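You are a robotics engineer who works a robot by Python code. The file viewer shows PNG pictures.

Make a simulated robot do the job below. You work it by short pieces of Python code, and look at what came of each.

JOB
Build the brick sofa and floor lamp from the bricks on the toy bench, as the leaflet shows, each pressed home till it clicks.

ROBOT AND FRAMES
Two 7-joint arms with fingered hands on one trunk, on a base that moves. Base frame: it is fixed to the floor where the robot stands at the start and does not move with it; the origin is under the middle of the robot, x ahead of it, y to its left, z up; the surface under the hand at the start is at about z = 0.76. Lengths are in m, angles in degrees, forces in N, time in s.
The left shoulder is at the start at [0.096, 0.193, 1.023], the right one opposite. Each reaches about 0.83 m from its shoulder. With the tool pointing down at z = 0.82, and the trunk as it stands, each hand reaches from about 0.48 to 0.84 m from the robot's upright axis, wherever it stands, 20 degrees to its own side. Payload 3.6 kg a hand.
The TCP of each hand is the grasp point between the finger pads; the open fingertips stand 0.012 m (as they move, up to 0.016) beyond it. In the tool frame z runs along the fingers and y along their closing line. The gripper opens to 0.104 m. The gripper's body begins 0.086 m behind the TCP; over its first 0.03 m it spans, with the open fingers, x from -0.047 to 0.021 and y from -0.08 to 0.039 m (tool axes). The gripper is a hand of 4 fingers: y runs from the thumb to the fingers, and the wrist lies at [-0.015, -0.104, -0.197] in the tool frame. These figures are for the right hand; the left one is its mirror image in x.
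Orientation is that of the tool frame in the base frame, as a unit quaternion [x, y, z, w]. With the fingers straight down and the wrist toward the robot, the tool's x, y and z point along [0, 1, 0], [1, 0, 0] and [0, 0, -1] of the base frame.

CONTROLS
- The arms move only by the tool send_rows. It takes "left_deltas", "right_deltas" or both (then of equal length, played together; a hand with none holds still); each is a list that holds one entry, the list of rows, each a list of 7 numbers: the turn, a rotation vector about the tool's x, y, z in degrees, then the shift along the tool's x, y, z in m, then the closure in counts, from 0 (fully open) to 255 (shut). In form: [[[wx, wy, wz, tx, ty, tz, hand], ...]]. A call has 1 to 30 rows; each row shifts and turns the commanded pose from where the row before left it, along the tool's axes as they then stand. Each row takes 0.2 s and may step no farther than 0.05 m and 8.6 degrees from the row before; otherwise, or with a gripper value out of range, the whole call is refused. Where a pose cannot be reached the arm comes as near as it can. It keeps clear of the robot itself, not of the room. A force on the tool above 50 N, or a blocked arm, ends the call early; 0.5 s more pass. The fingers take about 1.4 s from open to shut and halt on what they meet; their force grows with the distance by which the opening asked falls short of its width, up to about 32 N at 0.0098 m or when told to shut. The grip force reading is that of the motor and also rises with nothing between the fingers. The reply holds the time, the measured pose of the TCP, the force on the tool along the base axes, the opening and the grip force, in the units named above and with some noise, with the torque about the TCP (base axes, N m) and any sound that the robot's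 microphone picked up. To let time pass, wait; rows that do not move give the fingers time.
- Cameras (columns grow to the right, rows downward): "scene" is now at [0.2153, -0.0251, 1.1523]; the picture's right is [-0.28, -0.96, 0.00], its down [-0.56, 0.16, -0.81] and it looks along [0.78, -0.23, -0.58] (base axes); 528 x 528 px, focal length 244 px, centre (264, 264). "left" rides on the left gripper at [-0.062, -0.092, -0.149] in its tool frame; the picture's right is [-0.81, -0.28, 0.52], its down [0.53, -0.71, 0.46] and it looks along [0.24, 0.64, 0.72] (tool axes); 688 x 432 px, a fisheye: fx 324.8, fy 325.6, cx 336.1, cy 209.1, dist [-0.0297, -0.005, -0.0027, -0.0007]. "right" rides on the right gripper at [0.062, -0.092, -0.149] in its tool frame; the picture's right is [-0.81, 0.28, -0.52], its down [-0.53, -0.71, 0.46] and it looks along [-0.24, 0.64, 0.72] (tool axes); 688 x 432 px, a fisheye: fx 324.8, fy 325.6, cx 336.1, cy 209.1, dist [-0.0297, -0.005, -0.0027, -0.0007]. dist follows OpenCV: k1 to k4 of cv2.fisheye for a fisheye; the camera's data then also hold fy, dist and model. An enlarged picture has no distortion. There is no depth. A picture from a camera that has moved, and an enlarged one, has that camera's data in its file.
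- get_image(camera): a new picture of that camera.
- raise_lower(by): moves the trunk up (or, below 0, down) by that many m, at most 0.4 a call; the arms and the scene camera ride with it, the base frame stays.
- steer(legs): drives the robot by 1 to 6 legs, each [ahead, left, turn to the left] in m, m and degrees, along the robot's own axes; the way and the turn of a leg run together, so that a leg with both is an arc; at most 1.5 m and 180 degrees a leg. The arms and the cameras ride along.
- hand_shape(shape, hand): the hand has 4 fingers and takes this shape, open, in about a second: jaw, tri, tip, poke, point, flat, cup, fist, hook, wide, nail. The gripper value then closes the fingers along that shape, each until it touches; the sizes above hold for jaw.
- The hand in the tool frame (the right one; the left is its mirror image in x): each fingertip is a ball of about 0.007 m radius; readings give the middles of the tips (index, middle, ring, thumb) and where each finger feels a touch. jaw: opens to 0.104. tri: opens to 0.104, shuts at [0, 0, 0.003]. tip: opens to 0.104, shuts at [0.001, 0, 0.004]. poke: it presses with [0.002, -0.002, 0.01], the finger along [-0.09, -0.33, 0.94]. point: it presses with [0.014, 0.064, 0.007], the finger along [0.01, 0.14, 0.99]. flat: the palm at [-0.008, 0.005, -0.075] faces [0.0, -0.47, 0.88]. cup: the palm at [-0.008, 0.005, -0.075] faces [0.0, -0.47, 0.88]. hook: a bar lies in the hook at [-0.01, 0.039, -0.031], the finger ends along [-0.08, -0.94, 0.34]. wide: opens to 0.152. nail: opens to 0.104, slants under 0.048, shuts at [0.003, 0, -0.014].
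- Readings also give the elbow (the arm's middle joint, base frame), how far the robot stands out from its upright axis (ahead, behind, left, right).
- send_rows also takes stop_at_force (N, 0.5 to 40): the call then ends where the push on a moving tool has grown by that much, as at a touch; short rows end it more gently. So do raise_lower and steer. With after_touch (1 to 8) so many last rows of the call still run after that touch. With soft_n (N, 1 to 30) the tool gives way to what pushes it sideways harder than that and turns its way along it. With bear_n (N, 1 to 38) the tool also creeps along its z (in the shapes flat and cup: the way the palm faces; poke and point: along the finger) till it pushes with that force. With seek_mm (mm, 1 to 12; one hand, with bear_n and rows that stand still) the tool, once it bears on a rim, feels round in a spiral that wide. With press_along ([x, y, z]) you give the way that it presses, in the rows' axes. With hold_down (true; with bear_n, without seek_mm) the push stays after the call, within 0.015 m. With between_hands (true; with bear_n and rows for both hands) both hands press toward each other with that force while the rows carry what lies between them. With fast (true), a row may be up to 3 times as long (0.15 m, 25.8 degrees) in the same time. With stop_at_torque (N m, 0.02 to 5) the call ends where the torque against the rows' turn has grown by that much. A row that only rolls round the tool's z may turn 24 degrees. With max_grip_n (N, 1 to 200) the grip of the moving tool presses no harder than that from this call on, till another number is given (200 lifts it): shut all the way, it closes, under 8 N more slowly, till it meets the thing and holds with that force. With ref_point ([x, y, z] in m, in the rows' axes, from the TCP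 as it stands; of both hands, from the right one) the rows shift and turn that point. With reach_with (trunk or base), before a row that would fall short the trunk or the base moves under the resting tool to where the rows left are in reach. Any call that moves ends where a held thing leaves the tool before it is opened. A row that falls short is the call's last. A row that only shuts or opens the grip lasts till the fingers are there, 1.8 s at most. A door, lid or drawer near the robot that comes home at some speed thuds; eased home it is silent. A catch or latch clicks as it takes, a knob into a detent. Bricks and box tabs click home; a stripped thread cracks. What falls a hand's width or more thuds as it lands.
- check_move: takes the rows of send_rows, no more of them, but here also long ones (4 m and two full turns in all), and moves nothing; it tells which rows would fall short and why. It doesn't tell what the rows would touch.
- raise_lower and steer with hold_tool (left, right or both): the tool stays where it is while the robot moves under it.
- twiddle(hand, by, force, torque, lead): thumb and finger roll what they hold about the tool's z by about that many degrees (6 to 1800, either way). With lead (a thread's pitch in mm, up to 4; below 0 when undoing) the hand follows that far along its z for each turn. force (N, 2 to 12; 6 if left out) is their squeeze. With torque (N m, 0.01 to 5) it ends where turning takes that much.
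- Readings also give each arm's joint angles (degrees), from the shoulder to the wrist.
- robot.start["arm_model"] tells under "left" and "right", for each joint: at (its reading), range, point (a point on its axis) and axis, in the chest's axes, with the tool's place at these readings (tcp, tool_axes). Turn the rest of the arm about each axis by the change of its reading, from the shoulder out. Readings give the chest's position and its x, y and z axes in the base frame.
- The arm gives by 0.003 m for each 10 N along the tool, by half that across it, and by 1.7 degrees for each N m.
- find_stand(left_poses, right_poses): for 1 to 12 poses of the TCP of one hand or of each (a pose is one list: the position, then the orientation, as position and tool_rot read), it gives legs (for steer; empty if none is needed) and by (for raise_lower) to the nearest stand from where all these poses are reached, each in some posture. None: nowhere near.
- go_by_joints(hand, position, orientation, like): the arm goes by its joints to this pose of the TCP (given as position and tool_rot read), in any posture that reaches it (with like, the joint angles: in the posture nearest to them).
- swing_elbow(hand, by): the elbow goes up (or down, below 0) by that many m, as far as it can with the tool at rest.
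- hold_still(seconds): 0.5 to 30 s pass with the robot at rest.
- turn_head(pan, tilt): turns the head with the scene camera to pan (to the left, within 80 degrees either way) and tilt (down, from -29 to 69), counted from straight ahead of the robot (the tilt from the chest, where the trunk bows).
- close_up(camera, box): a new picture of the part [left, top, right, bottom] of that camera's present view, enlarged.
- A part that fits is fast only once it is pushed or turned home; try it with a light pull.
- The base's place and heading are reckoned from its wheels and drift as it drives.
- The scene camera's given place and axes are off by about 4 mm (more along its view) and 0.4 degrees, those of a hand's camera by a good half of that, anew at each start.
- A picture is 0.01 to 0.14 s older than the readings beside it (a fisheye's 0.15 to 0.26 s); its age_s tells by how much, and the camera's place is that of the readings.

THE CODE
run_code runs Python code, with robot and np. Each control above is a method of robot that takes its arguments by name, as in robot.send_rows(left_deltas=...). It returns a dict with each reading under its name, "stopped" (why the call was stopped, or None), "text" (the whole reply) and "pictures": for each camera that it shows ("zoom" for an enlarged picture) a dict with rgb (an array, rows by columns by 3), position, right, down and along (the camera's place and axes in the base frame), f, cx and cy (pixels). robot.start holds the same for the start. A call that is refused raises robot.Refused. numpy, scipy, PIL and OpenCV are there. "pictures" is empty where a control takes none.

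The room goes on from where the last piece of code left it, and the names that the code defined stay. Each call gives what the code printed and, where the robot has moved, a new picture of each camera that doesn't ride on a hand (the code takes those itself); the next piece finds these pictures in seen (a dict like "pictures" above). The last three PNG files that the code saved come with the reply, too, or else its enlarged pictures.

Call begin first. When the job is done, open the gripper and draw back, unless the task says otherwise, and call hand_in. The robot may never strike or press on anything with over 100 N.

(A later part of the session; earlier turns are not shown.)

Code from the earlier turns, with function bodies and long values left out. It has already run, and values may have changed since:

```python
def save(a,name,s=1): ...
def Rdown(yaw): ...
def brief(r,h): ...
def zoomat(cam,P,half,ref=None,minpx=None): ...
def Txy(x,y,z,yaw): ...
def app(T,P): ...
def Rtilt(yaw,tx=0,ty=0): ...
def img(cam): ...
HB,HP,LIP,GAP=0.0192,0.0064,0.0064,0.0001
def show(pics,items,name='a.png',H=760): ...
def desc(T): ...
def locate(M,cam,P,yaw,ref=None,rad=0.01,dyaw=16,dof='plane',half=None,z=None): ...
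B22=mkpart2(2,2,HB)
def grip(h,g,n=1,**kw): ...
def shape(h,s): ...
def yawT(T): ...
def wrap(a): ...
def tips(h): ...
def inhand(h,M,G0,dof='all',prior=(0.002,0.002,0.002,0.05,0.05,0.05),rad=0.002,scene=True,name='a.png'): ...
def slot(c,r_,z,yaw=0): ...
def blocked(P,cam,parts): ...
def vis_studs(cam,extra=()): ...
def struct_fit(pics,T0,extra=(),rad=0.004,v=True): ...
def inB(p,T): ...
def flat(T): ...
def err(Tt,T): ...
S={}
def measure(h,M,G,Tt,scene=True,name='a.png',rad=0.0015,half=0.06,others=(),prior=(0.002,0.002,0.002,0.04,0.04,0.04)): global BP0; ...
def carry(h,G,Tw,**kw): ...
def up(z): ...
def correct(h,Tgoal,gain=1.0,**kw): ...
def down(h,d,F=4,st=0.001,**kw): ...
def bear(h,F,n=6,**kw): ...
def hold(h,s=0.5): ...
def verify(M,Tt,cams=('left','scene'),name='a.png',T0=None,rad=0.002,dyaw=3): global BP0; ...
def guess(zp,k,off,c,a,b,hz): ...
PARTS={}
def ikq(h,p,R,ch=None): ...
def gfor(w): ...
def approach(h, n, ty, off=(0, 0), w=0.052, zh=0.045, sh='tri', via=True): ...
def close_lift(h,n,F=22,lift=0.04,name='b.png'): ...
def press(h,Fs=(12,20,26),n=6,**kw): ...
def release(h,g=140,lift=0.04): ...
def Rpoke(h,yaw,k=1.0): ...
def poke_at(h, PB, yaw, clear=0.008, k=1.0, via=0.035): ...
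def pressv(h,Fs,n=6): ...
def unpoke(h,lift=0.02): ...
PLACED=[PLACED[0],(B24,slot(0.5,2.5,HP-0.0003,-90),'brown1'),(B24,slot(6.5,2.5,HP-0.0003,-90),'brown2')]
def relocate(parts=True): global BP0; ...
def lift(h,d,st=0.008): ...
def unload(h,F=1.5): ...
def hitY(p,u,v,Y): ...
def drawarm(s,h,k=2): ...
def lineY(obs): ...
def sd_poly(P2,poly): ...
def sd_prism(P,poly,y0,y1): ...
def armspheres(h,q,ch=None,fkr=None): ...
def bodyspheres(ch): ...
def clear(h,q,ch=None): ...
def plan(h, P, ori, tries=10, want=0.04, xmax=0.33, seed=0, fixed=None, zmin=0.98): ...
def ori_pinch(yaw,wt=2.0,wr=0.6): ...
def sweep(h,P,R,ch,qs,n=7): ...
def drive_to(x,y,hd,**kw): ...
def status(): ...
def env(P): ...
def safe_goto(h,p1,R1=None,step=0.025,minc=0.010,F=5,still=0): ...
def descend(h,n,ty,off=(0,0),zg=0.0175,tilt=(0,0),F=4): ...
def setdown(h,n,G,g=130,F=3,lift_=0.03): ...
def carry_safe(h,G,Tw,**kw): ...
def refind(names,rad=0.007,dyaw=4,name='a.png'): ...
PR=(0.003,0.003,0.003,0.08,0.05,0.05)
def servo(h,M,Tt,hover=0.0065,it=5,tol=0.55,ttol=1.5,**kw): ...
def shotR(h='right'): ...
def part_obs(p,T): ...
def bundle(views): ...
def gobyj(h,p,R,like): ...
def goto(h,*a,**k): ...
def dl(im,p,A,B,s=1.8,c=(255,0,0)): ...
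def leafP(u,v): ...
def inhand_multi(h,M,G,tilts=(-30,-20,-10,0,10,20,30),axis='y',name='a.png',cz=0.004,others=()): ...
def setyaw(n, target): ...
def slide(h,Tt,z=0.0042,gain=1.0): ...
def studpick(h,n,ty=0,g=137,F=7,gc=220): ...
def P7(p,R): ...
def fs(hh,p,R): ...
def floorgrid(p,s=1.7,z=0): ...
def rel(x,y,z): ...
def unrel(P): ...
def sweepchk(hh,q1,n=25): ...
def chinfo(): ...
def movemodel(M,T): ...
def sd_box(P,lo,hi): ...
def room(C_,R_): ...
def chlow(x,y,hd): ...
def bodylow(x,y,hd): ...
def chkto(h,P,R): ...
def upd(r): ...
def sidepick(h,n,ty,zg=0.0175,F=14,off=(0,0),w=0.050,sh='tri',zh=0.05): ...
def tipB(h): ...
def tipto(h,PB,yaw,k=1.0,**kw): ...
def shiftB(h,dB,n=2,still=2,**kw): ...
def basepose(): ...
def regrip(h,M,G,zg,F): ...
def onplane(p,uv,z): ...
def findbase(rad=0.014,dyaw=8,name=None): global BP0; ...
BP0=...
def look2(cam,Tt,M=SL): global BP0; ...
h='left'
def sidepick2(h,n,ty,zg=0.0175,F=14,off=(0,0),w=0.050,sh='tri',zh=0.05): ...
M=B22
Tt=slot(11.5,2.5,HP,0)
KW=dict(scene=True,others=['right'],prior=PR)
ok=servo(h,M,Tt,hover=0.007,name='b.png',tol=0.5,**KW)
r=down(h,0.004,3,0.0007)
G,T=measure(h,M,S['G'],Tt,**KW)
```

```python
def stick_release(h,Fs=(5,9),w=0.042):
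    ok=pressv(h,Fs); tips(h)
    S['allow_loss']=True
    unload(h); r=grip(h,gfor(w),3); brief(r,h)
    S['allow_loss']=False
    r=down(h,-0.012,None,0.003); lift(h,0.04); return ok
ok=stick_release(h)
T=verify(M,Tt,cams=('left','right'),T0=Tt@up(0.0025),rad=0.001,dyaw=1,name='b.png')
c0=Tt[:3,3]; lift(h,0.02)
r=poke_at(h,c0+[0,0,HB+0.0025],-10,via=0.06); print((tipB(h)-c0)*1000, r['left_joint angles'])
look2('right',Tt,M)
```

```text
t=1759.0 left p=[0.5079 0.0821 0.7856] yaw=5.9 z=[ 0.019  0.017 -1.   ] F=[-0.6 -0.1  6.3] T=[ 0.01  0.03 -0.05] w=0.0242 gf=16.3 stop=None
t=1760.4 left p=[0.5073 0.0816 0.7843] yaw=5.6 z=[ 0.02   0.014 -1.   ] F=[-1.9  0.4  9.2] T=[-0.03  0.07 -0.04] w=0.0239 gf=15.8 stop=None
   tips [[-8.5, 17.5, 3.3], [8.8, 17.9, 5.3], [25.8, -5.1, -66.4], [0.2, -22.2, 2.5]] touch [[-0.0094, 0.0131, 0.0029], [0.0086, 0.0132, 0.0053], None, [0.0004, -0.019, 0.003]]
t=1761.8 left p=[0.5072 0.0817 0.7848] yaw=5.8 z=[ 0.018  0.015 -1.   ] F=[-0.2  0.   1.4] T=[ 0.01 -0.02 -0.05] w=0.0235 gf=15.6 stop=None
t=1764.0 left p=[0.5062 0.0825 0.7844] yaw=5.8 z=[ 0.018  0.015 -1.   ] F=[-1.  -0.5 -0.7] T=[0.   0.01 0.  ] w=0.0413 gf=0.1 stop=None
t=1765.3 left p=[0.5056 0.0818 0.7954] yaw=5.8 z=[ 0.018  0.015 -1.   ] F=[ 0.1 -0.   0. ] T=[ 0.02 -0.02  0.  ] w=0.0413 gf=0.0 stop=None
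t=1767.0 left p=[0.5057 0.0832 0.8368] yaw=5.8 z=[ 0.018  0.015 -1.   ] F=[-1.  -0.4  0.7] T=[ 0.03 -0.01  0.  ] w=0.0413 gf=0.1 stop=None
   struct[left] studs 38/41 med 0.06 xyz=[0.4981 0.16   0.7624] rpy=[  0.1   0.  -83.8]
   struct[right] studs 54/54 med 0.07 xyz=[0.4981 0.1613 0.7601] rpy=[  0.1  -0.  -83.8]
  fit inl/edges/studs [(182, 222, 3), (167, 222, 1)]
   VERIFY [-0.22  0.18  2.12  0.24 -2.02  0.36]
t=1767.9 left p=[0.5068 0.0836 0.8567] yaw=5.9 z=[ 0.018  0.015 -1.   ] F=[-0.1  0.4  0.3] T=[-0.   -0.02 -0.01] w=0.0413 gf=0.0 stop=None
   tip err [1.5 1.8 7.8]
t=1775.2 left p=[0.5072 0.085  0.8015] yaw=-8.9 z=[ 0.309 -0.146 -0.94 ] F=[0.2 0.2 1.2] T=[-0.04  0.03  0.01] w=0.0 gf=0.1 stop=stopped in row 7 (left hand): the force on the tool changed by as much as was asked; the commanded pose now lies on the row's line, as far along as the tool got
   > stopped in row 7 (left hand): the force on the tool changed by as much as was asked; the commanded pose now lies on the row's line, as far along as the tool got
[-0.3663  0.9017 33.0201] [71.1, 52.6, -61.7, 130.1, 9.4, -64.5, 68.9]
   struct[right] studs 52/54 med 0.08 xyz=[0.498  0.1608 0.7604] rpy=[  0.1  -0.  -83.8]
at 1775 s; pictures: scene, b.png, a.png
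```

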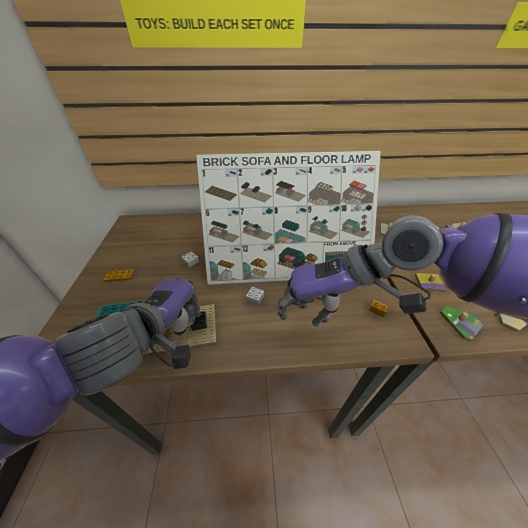

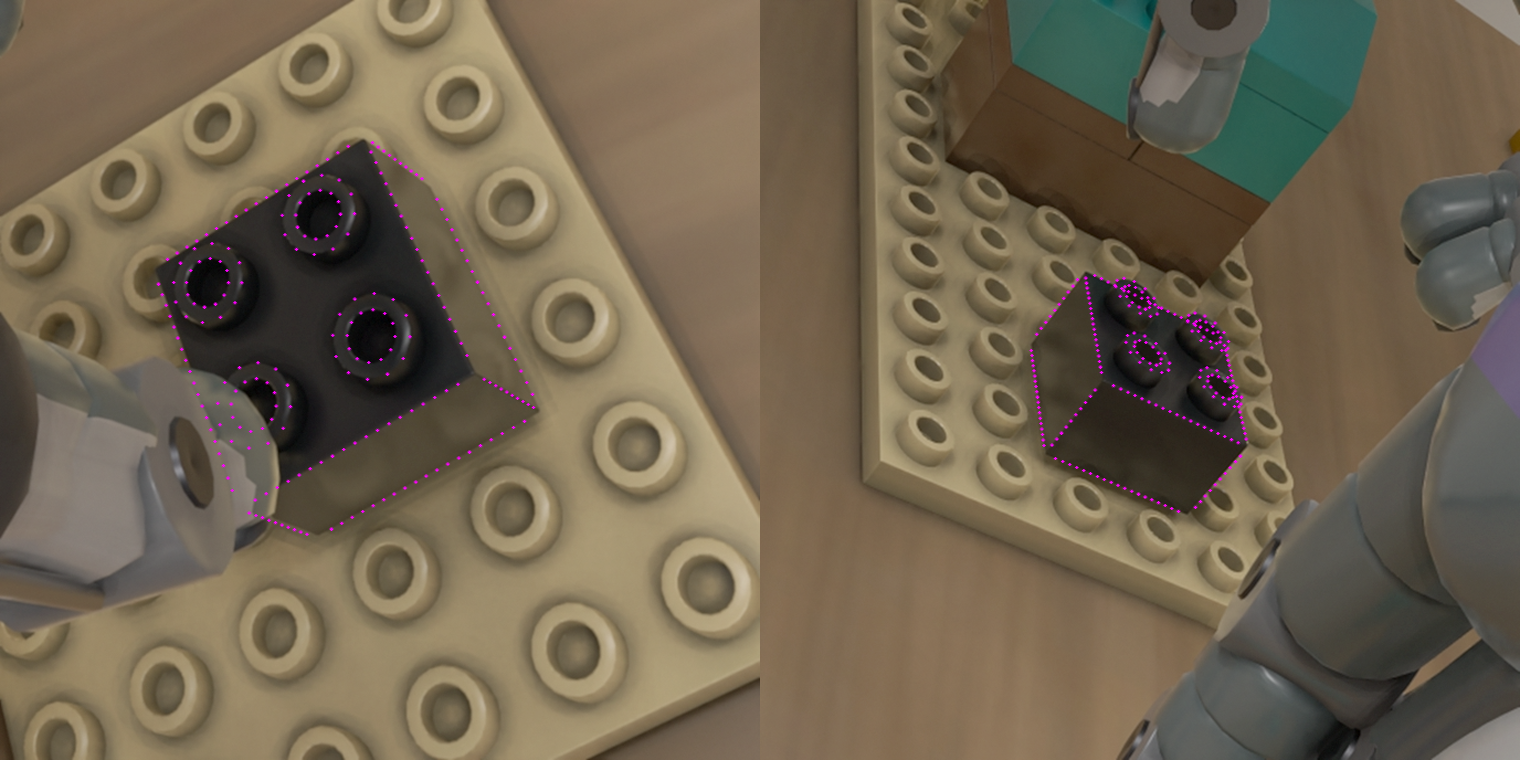

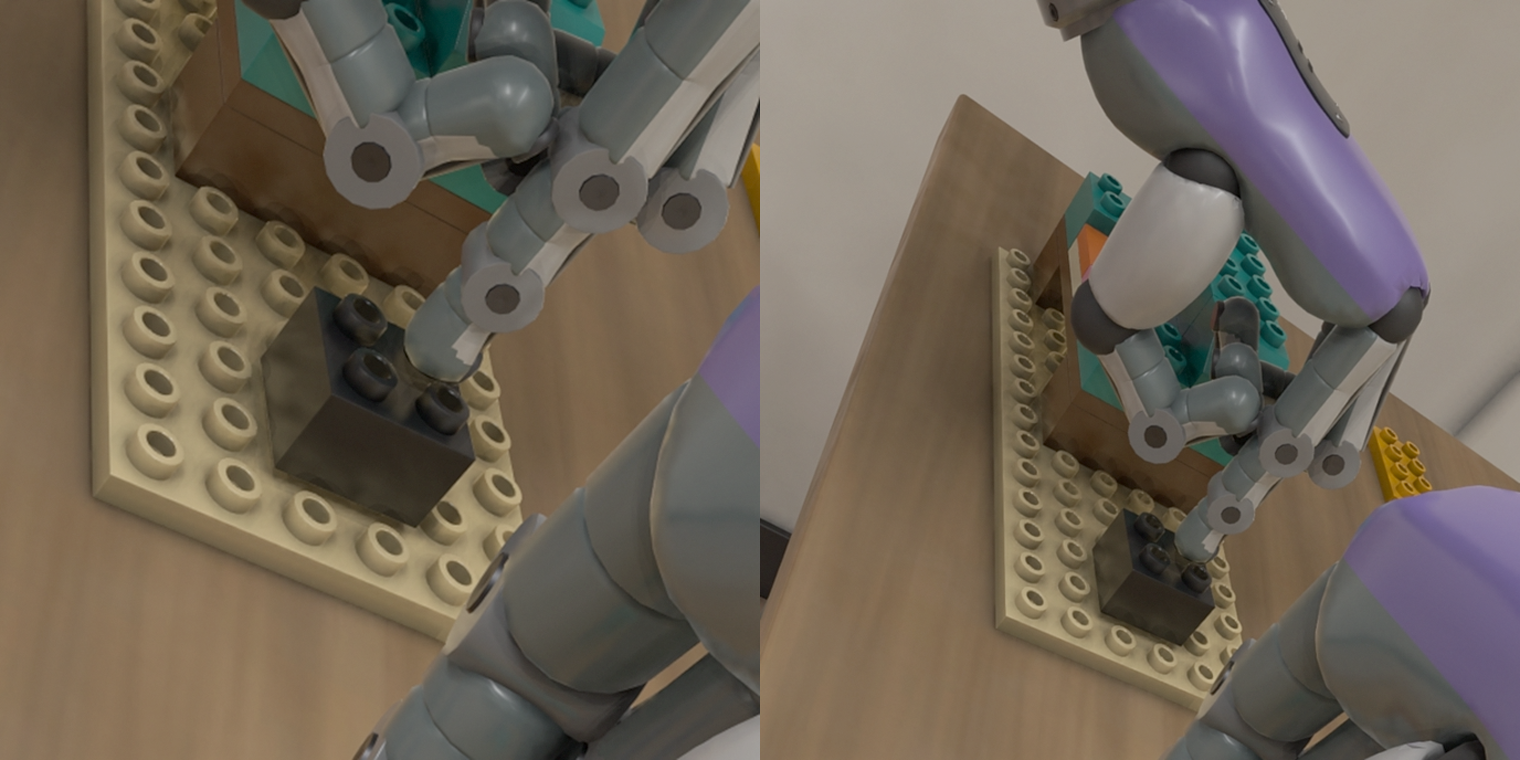

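```python
down(h,-0.003,None,0.0015); shiftB(h,[0.0005,-0.0045,0]); r=down(h,0.012,3); print((tipB(h)-c0)*1000)
q=img('right'); z1=zoomat('right',app(BP0@Tt,[0,0,0.02]),0.035,q); q=img('left'); z2=zoomat('left',app(BP0@Tt,[0,0,0.02]),0.035,q)
show([z1,z2],[],'a.png')
```

```text
t=1775.8 left p=[0.5074 0.085  0.8029] yaw=-8.9 z=[ 0.31  -0.149 -0.939] F=[ 0.   0.1 -0.6] T=[0.   0.   0.01] w=0.0 gf=0.1 stop=None
t=1779.3 left p=[0.5015 0.0828 0.797 ] yaw=-8.8 z=[ 0.309 -0.148 -0.94 ] F=[-0.4  0.4  1. ] T=[0.01 0.   0.  ] w=0.0 gf=0.1 stop=stopped in row 11 (left hand): the force on the tool changed by as much as was asked; the commanded pose now lies on the row's line, as far along as the tool got
   > stopped in row 11 (left hand): the force on the tool changed by as much as was asked; the commanded pose now lies on the row's line, as far along as the tool got
[-0.1476 -3.6708 28.7798]
at 1779 s; pictures: scene, a.png
```

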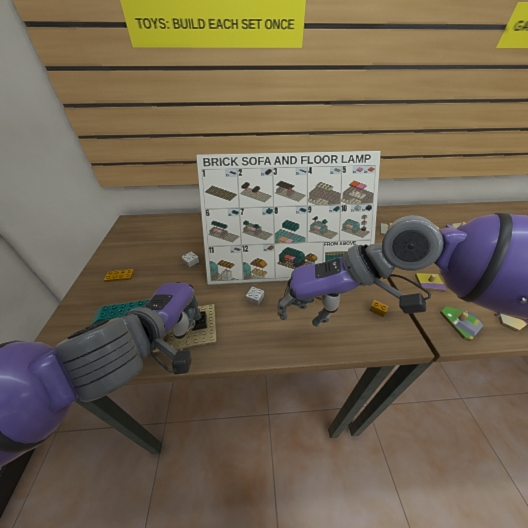

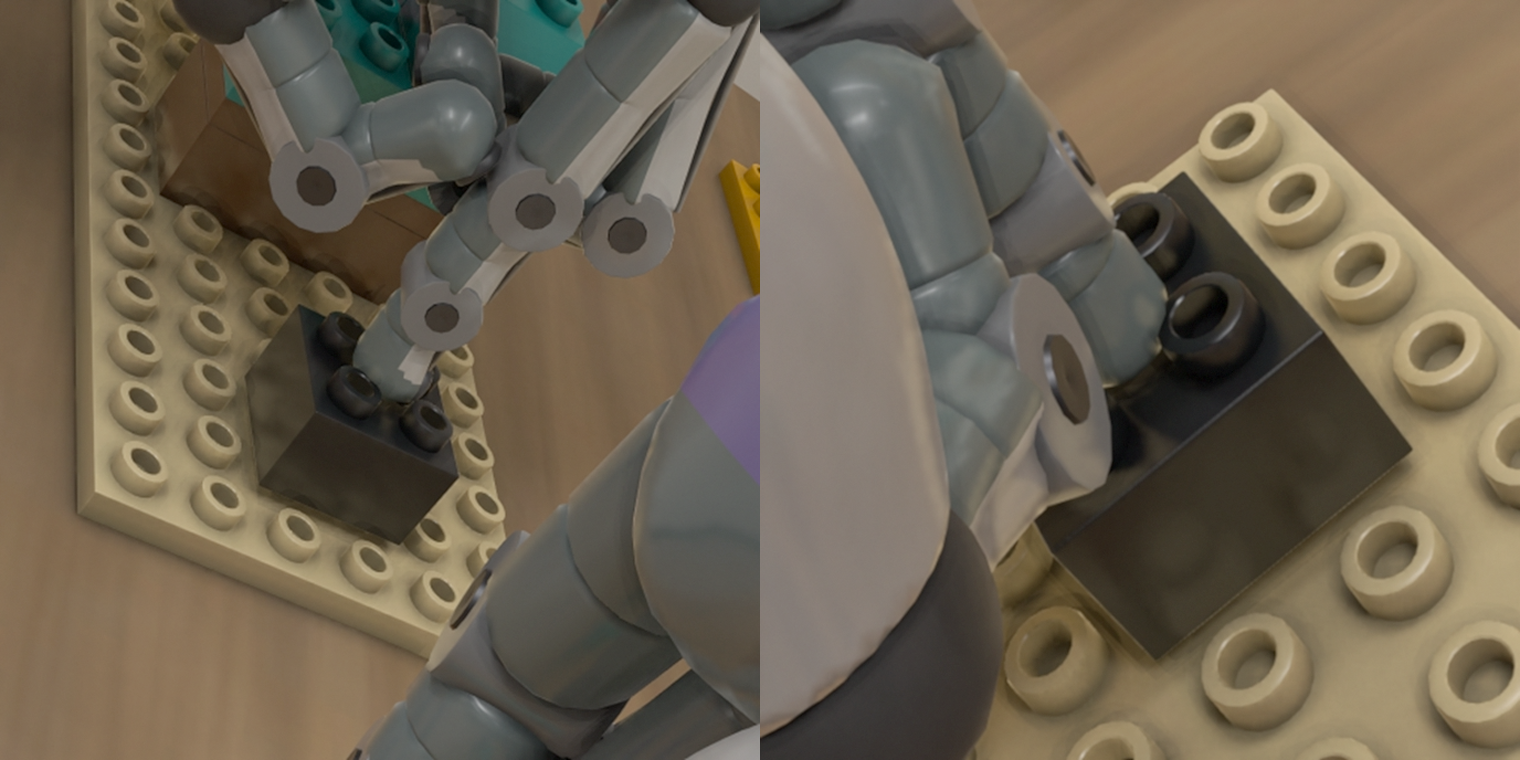

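```python
ok=pressv(h,(6,11,15,18,22)); print(ok,(tipB(h)-c0)*1000)
if ok:
    unpoke(h,0.07); findbase() if False else None
q=img('right'); z1=zoomat('right',app(BP0@Tt,[0,0,0.02]),0.045,q); show([z1],[],'a.png')
```

```text
t=1780.8 left p=[0.5024 0.0839 0.7965] yaw=-9.1 z=[ 0.315 -0.151 -0.937] F=[ 1.4 -0.6  5.1] T=[-0.01 -0.04 -0.04] w=0.0 gf=0.1 stop=None
t=1782.5 left p=[0.5037 0.084  0.7932] yaw=-8.8 z=[ 0.318 -0.147 -0.937] F=[ 2.2 -0.8  9.9] T=[-0.01 -0.03 -0.01] w=0.0 gf=0.1 stop=None
   > heard: click
True [-0.2561 -1.9799 23.8946]
t=1783.7 left p=[0.5028 0.0839 0.7943] yaw=-8.8 z=[ 0.311 -0.15  -0.938] F=[ 0.  -1.   2.2] T=[ 0.   -0.01  0.  ] w=0.0 gf=0.1 stop=None
t=1784.8 left p=[0.5021 0.0841 0.7991] yaw=-8.8 z=[ 0.309 -0.148 -0.94 ] F=[ 0.9 -0.6 -0.1] T=[ 0.01 -0.03 -0.01] w=0.0 gf=0.0 stop=None
t=1786.8 left p=[0.5023 0.0843 0.8633] yaw=-9.4 z=[ 0.309 -0.15  -0.939] F=[0.4 0.1 0.3] T=[0.05 0.02 0.  ] w=0.0 gf=0.0 stop=None
at 1787 s; pictures: scene, a.png
```

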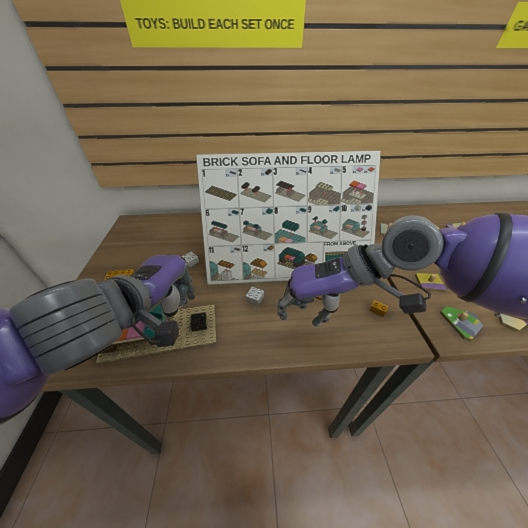

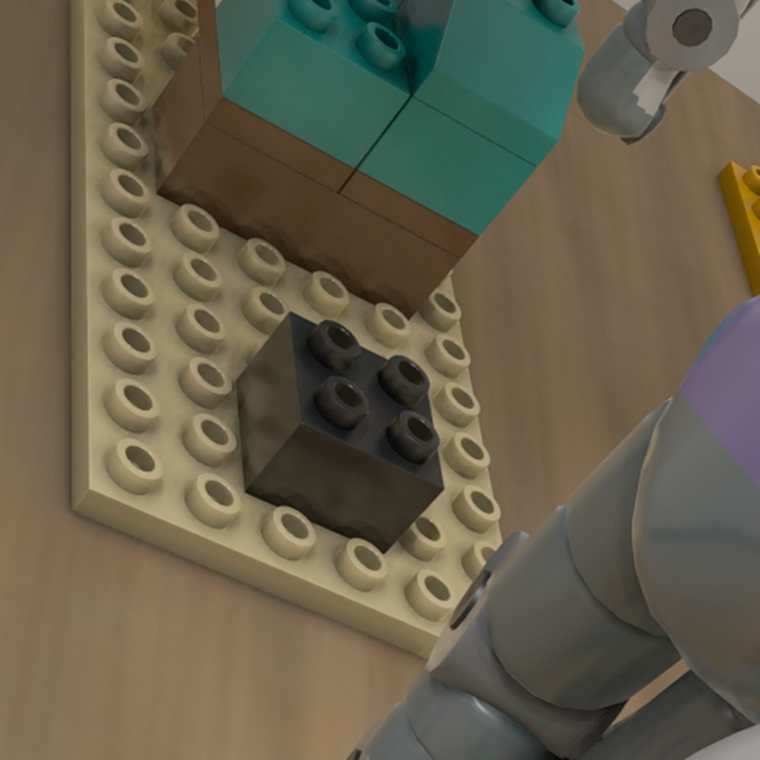

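```python
T=verify(M,Tt,cams=('right','scene'),rad=0.001,dyaw=1,name='a.png')
PLACED.append((B22,Tt,'black')); PARTS.pop('black')
for n,yws in (('white2',(-48.7,41.3,-138.7)),('white1',(-30,-120,60))):
    for yw in yws:
        for hh in ('left','right'):
            P=PARTS[n][1][:3,3]
            q,e,m=ikq(hh,P+[0,0,0.018],Rdown(yw)); q2,e2,m2=ikq(hh,P+[0,0,0.07],Rdown(yw)); print(n,yw,hh,q,e,m,clear(hh,q),clear(hh,q2))
```

```text
struct[right] studs 54/54 med 0.09 xyz=[0.4975 0.1611 0.7602] rpy=[  0.1  -0.1 -84. ]
   struct[scene] studs 46/46 med 0.04 xyz=[0.4956 0.1602 0.7597] rpy=[  0.1  -0.1 -84.1]
  fit inl/edges/studs [(157, 222, 1), (97, 177, 2)]
   VERIFY [-0.06 -0.02  0.03  0.05  0.29 -0.17]
white2 -48.7 left [109.  21. -79.  35. 103. -53. -45.] 0.0 33 (0.033, 'h3', 'leaf') (0.02, 'h3', 'leaf')
white2 -48.7 right [110. -23. -90.  24.  42. -72. 103.] 0.0711 0 (-0.034, 'h3', 'leaf') (-0.014, 'h3', 'leaf')
white2 41.3 left [103.  13. -70.  51.  29. -81.  80.] 0.0 34 (-0.01, 'h1', 'leaf') (-0.001, 'thumb', 'leaf')
white2 41.3 right [110. -19. -85.  11.  86. -39. -14.] 0.0244 4 (-0.022, 'h2', 'leaf') (-0.01, 'h2', 'leaf')
white2 -138.7 left [ 117.    6. -117.   11.  141.  -87. -137.] 0.0863 9 (-0.006, 'fing', 'leaf') (0.015, 'fing', 'leaf')
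white2 -138.7 right [ 116.  -22. -102.   22.   90.  -86. -172.] 0.157 0 (0.024, 'thumb', 'leaf') (0.042, 'thumb', 'leaf')
white1 -30 left [ 90.  24. -67.  96.  40. -69.  36.] 0.0 46 (0.012, 'fing', 'leaf') (0.04, 'fing', 'leaf')
white1 -30 right [ 121.   13. -109.   91.   53.  -85.  116.] 0.0 30 (0.018, 'fing', 'leaf') (0.043, 'fing', 'leaf')
white1 -120 left [108.   8. -80.  42. 111. -82. -90.] 0.0 31 (0.026, 'flange', 'leaf') (0.055, 'flange', 'leaf')
white1 -120 right [ 119.   -2. -106.   59.   90. -106. -172.] 0.0495 0 (0.045, 'fing', 'table') (0.094, 'thumb', 'leaf')
white1 60 left [  76.  -18.  -35.   69.  -28. -115.   86.] 0.0 0 (0.033, 'fing', 'leaf') (0.057, 'fing', 'leaf')
white1 60 right [108.  33. -88.  88.  80. -46.  -5.] 0.0 56 (0.017, 'fing', 'leaf') (0.044, 'fing', 'leaf')
at 1787 s; pictures: a.png
```

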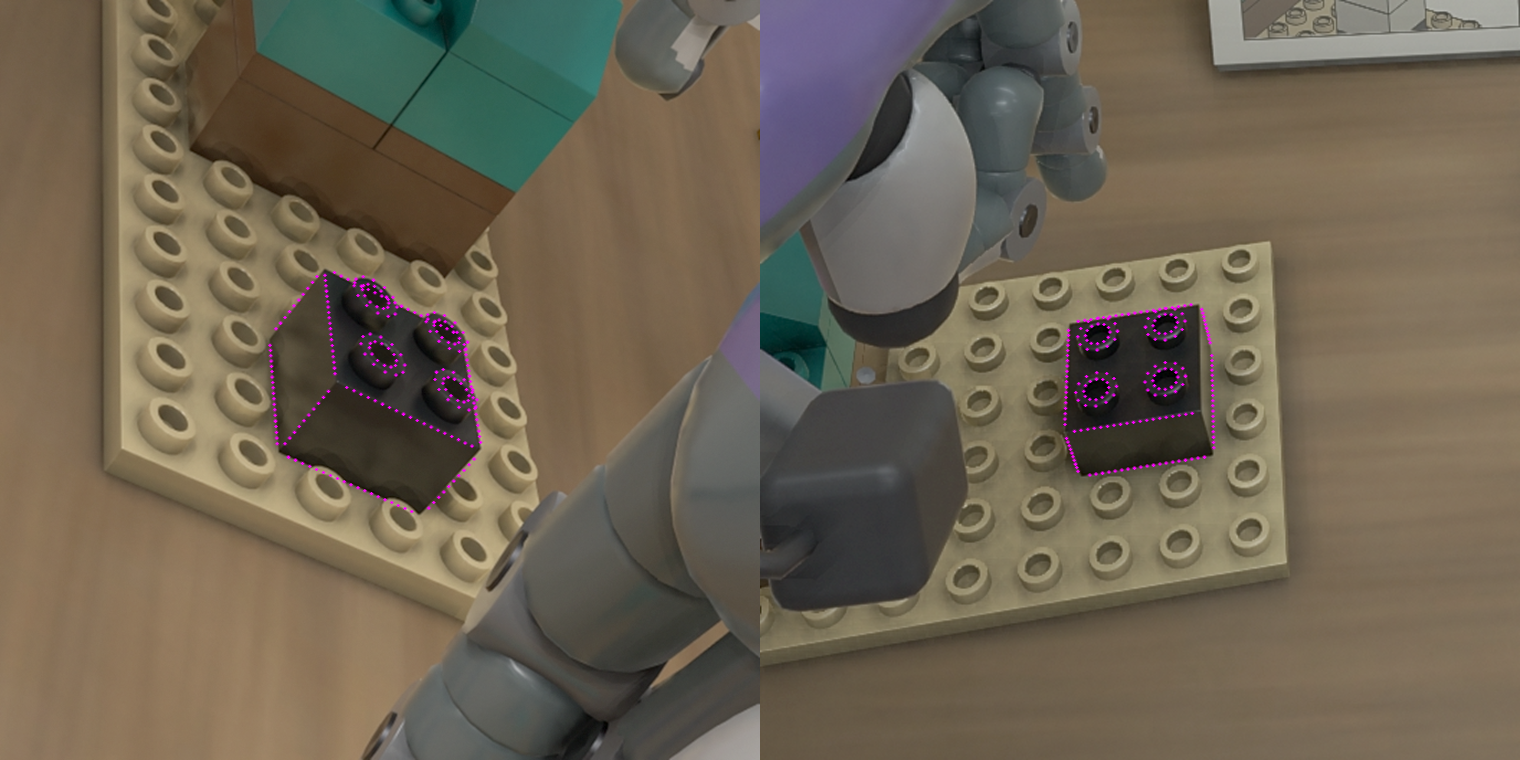

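```python
h='left'
ok=safe_goto(h,[0.56,0.17,0.88],Rdown(-30),step=0.04); assert ok
shape(h,'tri'); grip(h,gfor(0.046),2)
ok=safe_goto(h,[0.68,0.20,0.84],Rdown(-48.7),step=0.04); assert ok
ok=safe_goto(h,[0.70,0.17,0.803],Rdown(-48.7),step=0.03,still=2); assert ok
M,T=PARTS['white2']; p=img(h); T,z_=locate(M,h,T[:3,3],yawT(T),p,rad=0.006,dyaw=4); PARTS['white2']=(M,T)
save(p['rgb'],'b.png',1.3); show([z_,zoomat('scene',T[:3,3]+[0,0,0.05],0.14)],[(M,T)],'a.png')
```

```text
t=1793.3 left p=[0.5597 0.1689 0.8797] yaw=-29.8 z=[ 0.003 -0.006 -1.   ] F=[ 0.8 -0.2  0.4] T=[-0.01 -0.02  0.02] w=0.0 gf=0.1 stop=None
   worst (0.1, 'fing', 'leaf') q [95.5, 56.5, -56.6, 107.7, 68.5, -67.7, 16.6]
t=1803.3 left p=[0.6778 0.1992 0.84  ] yaw=-48.6 z=[ 0.002 -0.003 -1.   ] F=[-0.2  0.1  0.8] T=[-0.03  0.02  0.01] w=0.0463 gf=0.0 stop=None
   worst (0.071, 'fing', 'leaf') q [101.8, 35.9, -55.6, 56.8, 85.5, -67.2, -37.4]
t=1806.3 left p=[0.7    0.1713 0.8029] yaw=-48.5 z=[-0.006  0.008 -1.   ] F=[-0.8 -0.  -0.2] T=[ 0.   -0.03  0.02] w=0.0463 gf=0.0 stop=None
   worst (0.058, 'h3', 'leaf') q [102.0, 27.2, -56.4, 44.8, 83.7, -63.8, -42.0]
  fit inl/edges/studs [(192, 222, 2)]
   xyz=[0.7151 0.1286 0.7597] rpy=[   0.     0.  -138.5] 21.8
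at 1806 s; pictures: scene, b.png, a.png
```

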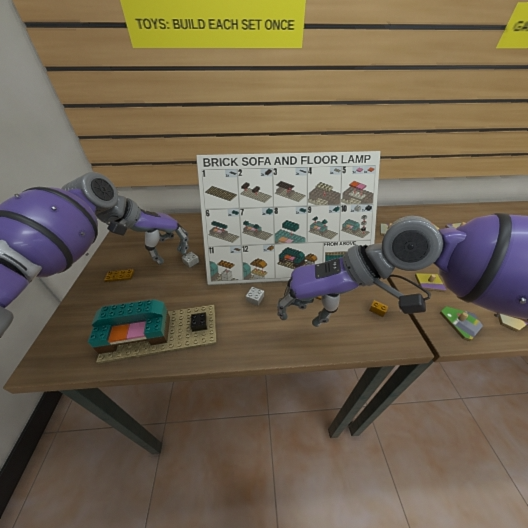

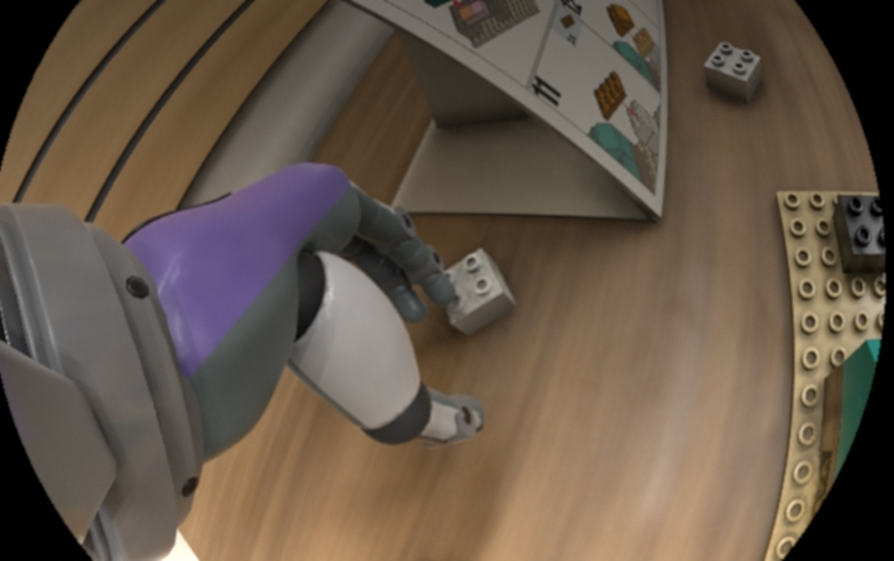

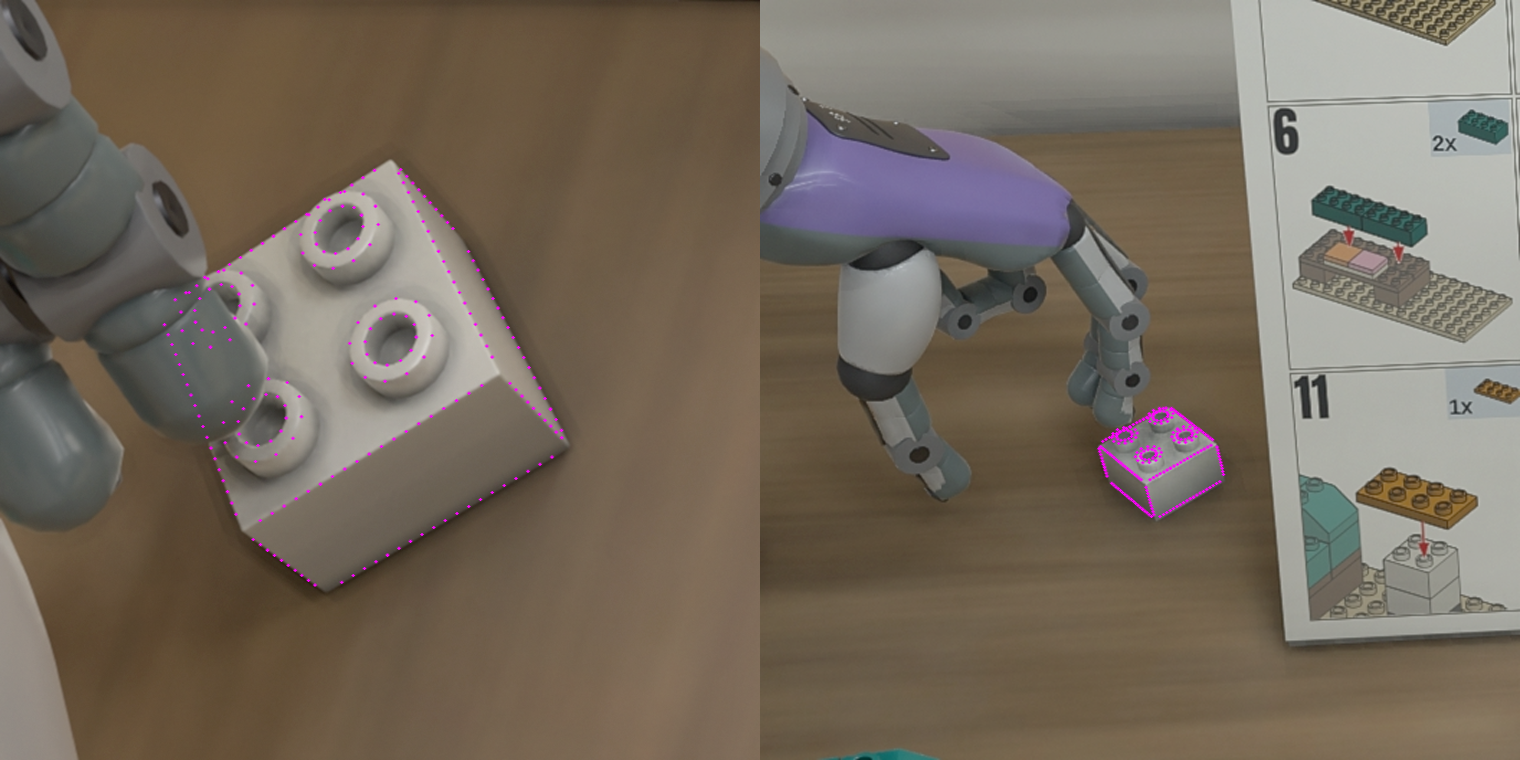

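```python
ok=safe_goto(h,[T[0,3],T[1,3],0.802],Rdown(yawT(T)+90),step=0.015,F=3,still=2); assert ok
save(zoomat('scene',T[:3,3]+[0,0,0.05],0.12)['rgb'],'b.png',1.2)
G,T=sidepick2(h,'white2',90,zg=0.015,F=18,w=0.046,zh=0.042)
```

```text
t=1809.9 left p=[0.7168 0.1282 0.802 ] yaw=-48.5 z=[ 0.003 -0.008 -1.   ] F=[-0.2  0.5 -0.8] T=[-0.01 -0.    0.01] w=0.0463 gf=0.2 stop=None
   worst (0.028, 'h3', 'leaf') q [104.0, 19.8, -56.2, 37.0, 82.4, -61.9, -42.8]
t=1810.8 left p=[0.7138 0.1307 0.8009] yaw=-48.4 z=[ 0.004  0.001 -1.   ] F=[ 0.4 -0.4 -0.1] T=[-0.01 -0.02 -0.03] w=0.0463 gf=0.1 stop=None
  fit inl/edges/studs [(189, 222, 4)]
   xyz=[0.7146 0.1279 0.7597] rpy=[   0.     0.  -138.6] 21.6
t=1812.6 left p=[0.7159 0.1291 0.7766] yaw=-48.5 z=[-0.006  0.001 -1.   ] F=[0.1 0.4 0.4] T=[ 0.   -0.01  0.  ] w=0.0463 gf=0.1 stop=None
t=1813.1 left p=[0.716  0.1292 0.7768] yaw=-48.5 z=[-0.006  0.001 -1.   ] F=[0.5 0.2 0.1] T=[-0.01 -0.    0.01] w=0.0463 gf=0.1 stop=None
  fit inl/edges/studs [(161, 222, 4)]
   world xyz=[0.7147 0.1287 0.7593] rpy=[  -0.1   -0.  -138.6] in hand xyz=[-0.0002  0.0001  0.0175] rpy=[-179.7   -0.2 -179.9]
   trim [-0.3  0.1  2.5]
  fit inl/edges/studs [(157, 222, 3)]
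   world xyz=[0.7158 0.1277 0.7596] rpy=[  -0.2   -0.1 -138.6] in hand xyz=[-0.0003 -0.      0.0154] rpy=[-179.8   -0.2  180. ]
t=1815.8 left p=[0.7153 0.1286 0.7744] yaw=-48.5 z=[-0.006  0.001 -1.   ] F=[ 0.1 -0.9  0. ] T=[ 0.01 -0.03  0.02] w=0.026 gf=17.6 stop=None
   tips [[-9.3, 19.0, 3.7], [9.0, 19.4, 4.2], [25.0, -7.2, -61.4], [-0.2, -21.9, 3.1]] touch [[-0.0094, 0.0151, 0.0039], [0.0091, 0.0149, 0.0039], None, [-0.0003, -0.0166, 0.0031]]
t=1816.7 left p=[0.7144 0.1286 0.7803] yaw=-48.5 z=[-0.006  0.001 -1.   ] F=[ 0.1 -0.2  0.5] T=[-0.01  0.02 -0.02] w=0.026 gf=17.6 stop=None
  fit inl/edges/studs [(141, 222, 2)]
   world xyz=[0.713  0.1282 0.7655] rpy=[  -0.9   -0.  -138.9] in hand xyz=[-0.0004 -0.0001  0.0148] rpy=[ 179.5   -0.2 -179.6]
t=1819.7 left p=[0.7144 0.1286 0.7802] yaw=-48.5 z=[-0.006  0.001 -1.   ] F=[-0.4  0.5  0.4] T=[ 0.03 -0.03 -0.03] w=0.026 gf=17.8 stop=None
   tips [[-9.3, 19.0, 3.7], [9.0, 19.4, 4.2], [24.9, -4.1, -65.8], [-0.2, -21.9, 3.1]] touch [[-0.0086, 0.0147, 0.0046], [0.0088, 0.0146, 0.0038], None, [-0.0002, -0.0167, 0.0027]]
  fit inl/edges/studs [(145, 222, 2)]
   world xyz=[0.713  0.1281 0.7654] rpy=[  -0.9   -0.  -138.9] in hand xyz=[-0.0004 -0.0001  0.0148] rpy=[ 179.5   -0.2 -179.6]
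at 1820 s; pictures: scene, b.png, a.png
```

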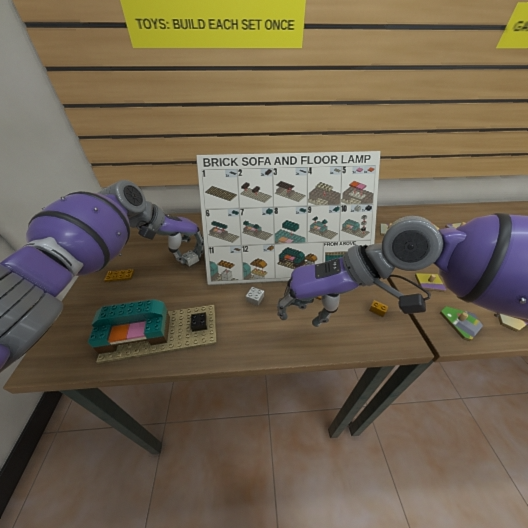

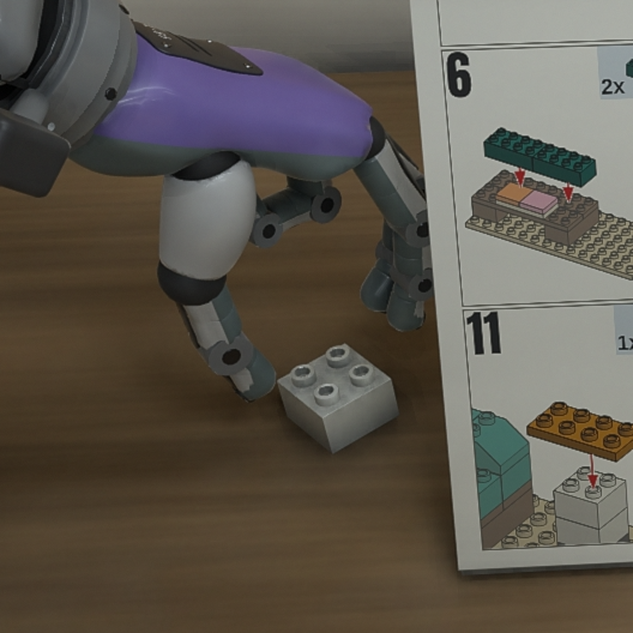

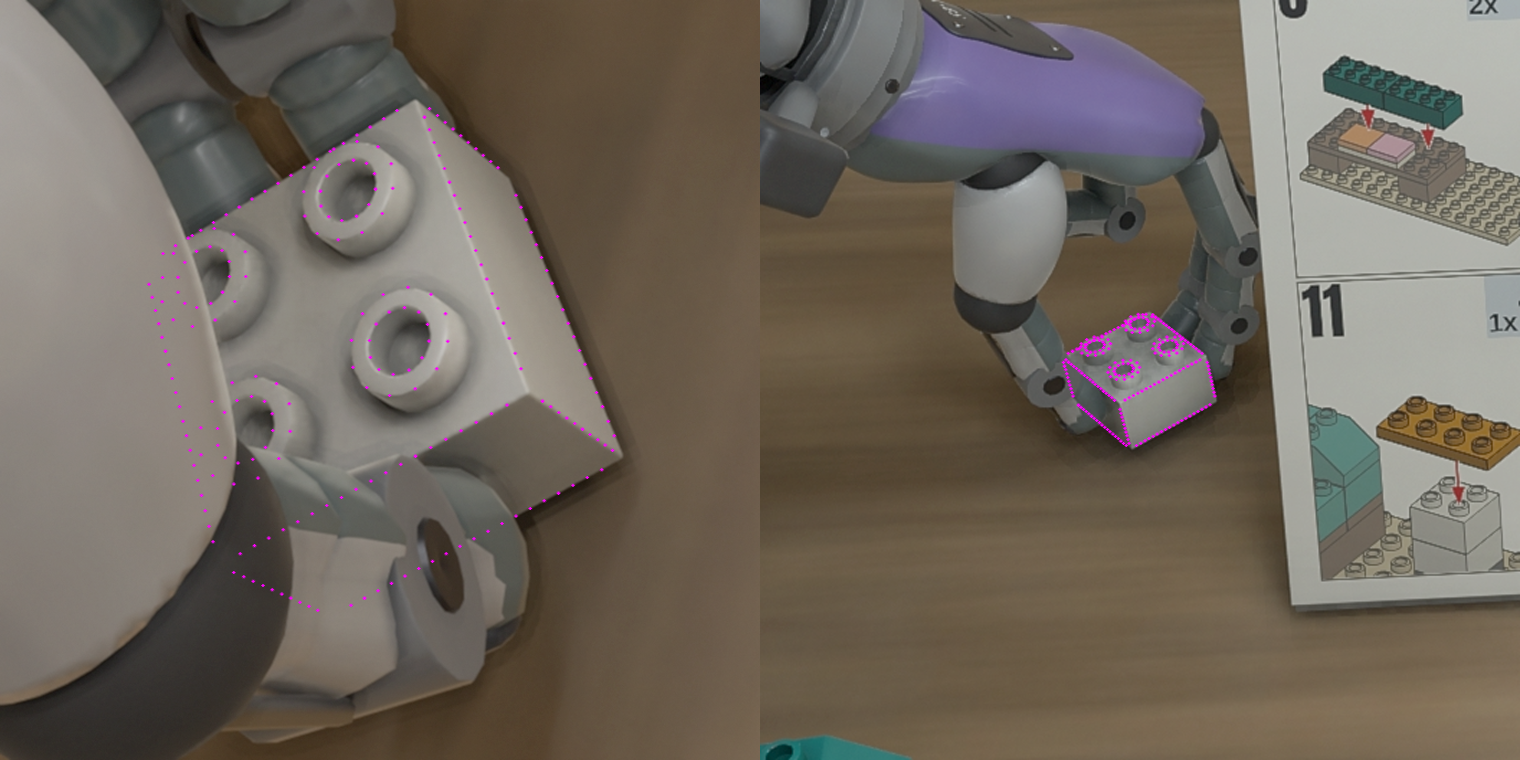

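```python
M=B22; Tt=slot(11.5,2.5,0.0256,0)
r=carry(h,G,Txy(0.70,0.185,0.775,-138),step=0.008,ang=3,stop_at_force=4); assert not r['stopped']
r=carry(h,G,Txy(0.64,0.19,0.82,-115),step=0.012,ang=3); assert not r['stopped']
r=carry(h,G,Txy(0.58,0.16,0.845,-92),step=0.012,ang=3); assert not r['stopped']; tips(h)
r=carry(h,G,BP0@Tt@up(0.056),step=0.012,ang=3); assert not r['stopped']
r=carry(h,G,BP0@Tt@up(0.016),step=0.008,ang=3,still=2,stop_at_force=3); assert not r['stopped']; print(r['left_joint angles']); tips(h)
G,T=measure(h,M,G,Tt,name='b.png',rad=0.002,**KW)
ok=servo(h,M,Tt,hover=0.007,name='a.png',tol=0.5,**KW); print(ok,err(Tt,S['T']).round(2)); tips(h)
```

```text
t=1822.5 left p=[0.7024 0.1852 0.7895] yaw=-48.0 z=[ 0.004 -0.007 -1.   ] F=[0.2 0.1 0. ] T=[-0.01 -0.    0.  ] w=0.0257 gf=18.2 stop=None
t=1824.5 left p=[0.6393 0.1894 0.8345] yaw=-24.4 z=[ 0.002 -0.01  -1.   ] F=[-0.9 -0.4 -0.3] T=[-0.03 -0.01  0.01] w=0.0251 gf=17.9 stop=None
t=1826.5 left p=[0.5796 0.1611 0.8591] yaw=-1.7 z=[ 0.013 -0.006 -1.   ] F=[-0.5 -0.4 -0.3] T=[-0.04  0.02  0.01] w=0.0251 gf=18.2 stop=None
   tips [[-9.3, 19.0, 3.7], [8.8, 19.1, 2.8], [24.9, -4.1, -65.8], [-0.3, -20.7, 3.5]] touch [[-0.0083, 0.0153, 0.004], [0.0086, 0.0145, 0.0029], None, [-0.0003, -0.0168, 0.0034]]
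t=1829.0 left p=[0.503  0.0815 0.8565] yaw=6.3 z=[ 0.008 -0.002 -1.   ] F=[-0.6  0.1 -0.1] T=[0.02 0.02 0.01] w=0.0251 gf=18.4 stop=None
t=1831.1 left p=[0.5036 0.0811 0.8173] yaw=6.3 z=[ 0.007 -0.004 -1.   ] F=[-0.3 -0.6 -0.4] T=[ 0.04  0.02 -0.02] w=0.0251 gf=18.7 stop=None
[90.9, 40.9, -68.8, 123.1, 32.0, -94.3, 76.7]
   tips [[-9.3, 19.0, 3.7], [8.8, 19.1, 2.8], [24.9, -4.1, -65.8], [-1.0, -22.2, 3.0]] touch [[-0.0088, 0.0158, 0.0043], [0.0088, 0.0151, 0.0032], None, [-0.0012, -0.0165, 0.0034]]
   struct[left] studs 25/26 med 0.07 xyz=[0.4965 0.1599 0.7607] rpy=[  0.   -0.2 -84.2]
   struct[scene] studs 59/59 med 0.06 xyz=[0.4956 0.1602 0.7598] rpy=[  0.1  -0.  -84.1]
   struct[right] studs 55/56 med 0.09 xyz=[0.4974 0.1608 0.7605] rpy=[  0.1  -0.1 -84. ]
  fit inl/edges/studs [(137, 222, 2), (103, 177, 1), (155, 222, 4)]
   ERR mm/deg [ 1.92 -0.62 16.77 -0.04  0.53  0.78]  in hand xyz=[-0.0008 -0.0001  0.0146] rpy=[179.6  -0.7 179.6]
   struct[left] studs 27/27 med 0.08 xyz=[0.4968 0.1606 0.7607] rpy=[ -0.1  -0.1 -84.1]
   struct[scene] studs 56/56 med 0.07 xyz=[0.4957 0.16   0.7598] rpy=[  0.1  -0.1 -84.1]
   struct[right] studs 53/53 med 0.08 xyz=[0.4973 0.1605 0.7604] rpy=[  0.   -0.1 -84. ]
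  fit inl/edges/studs [(141, 222, 2), (98, 222, 1), (145, 222, 4)]
   ERR mm/deg [-0.28 -0.27  7.8   0.04 -0.25  0.14]  in hand xyz=[-0.0009 -0.0001  0.0147] rpy=[179.8  -0.3 179.8]
True [-0.28 -0.27  7.8   0.04 -0.25  0.14]
   tips [[-9.3, 19.0, 3.7], [8.8, 19.1, 2.8], [24.9, -4.1, -65.8], [-1.0, -22.2, 3.0]] touch [[-0.0089, 0.0158, 0.0036], [0.0084, 0.0154, 0.0016], None, [-0.001, -0.0171, 0.0026]]
at 1832 s; pictures: scene, b.png, a.png
```

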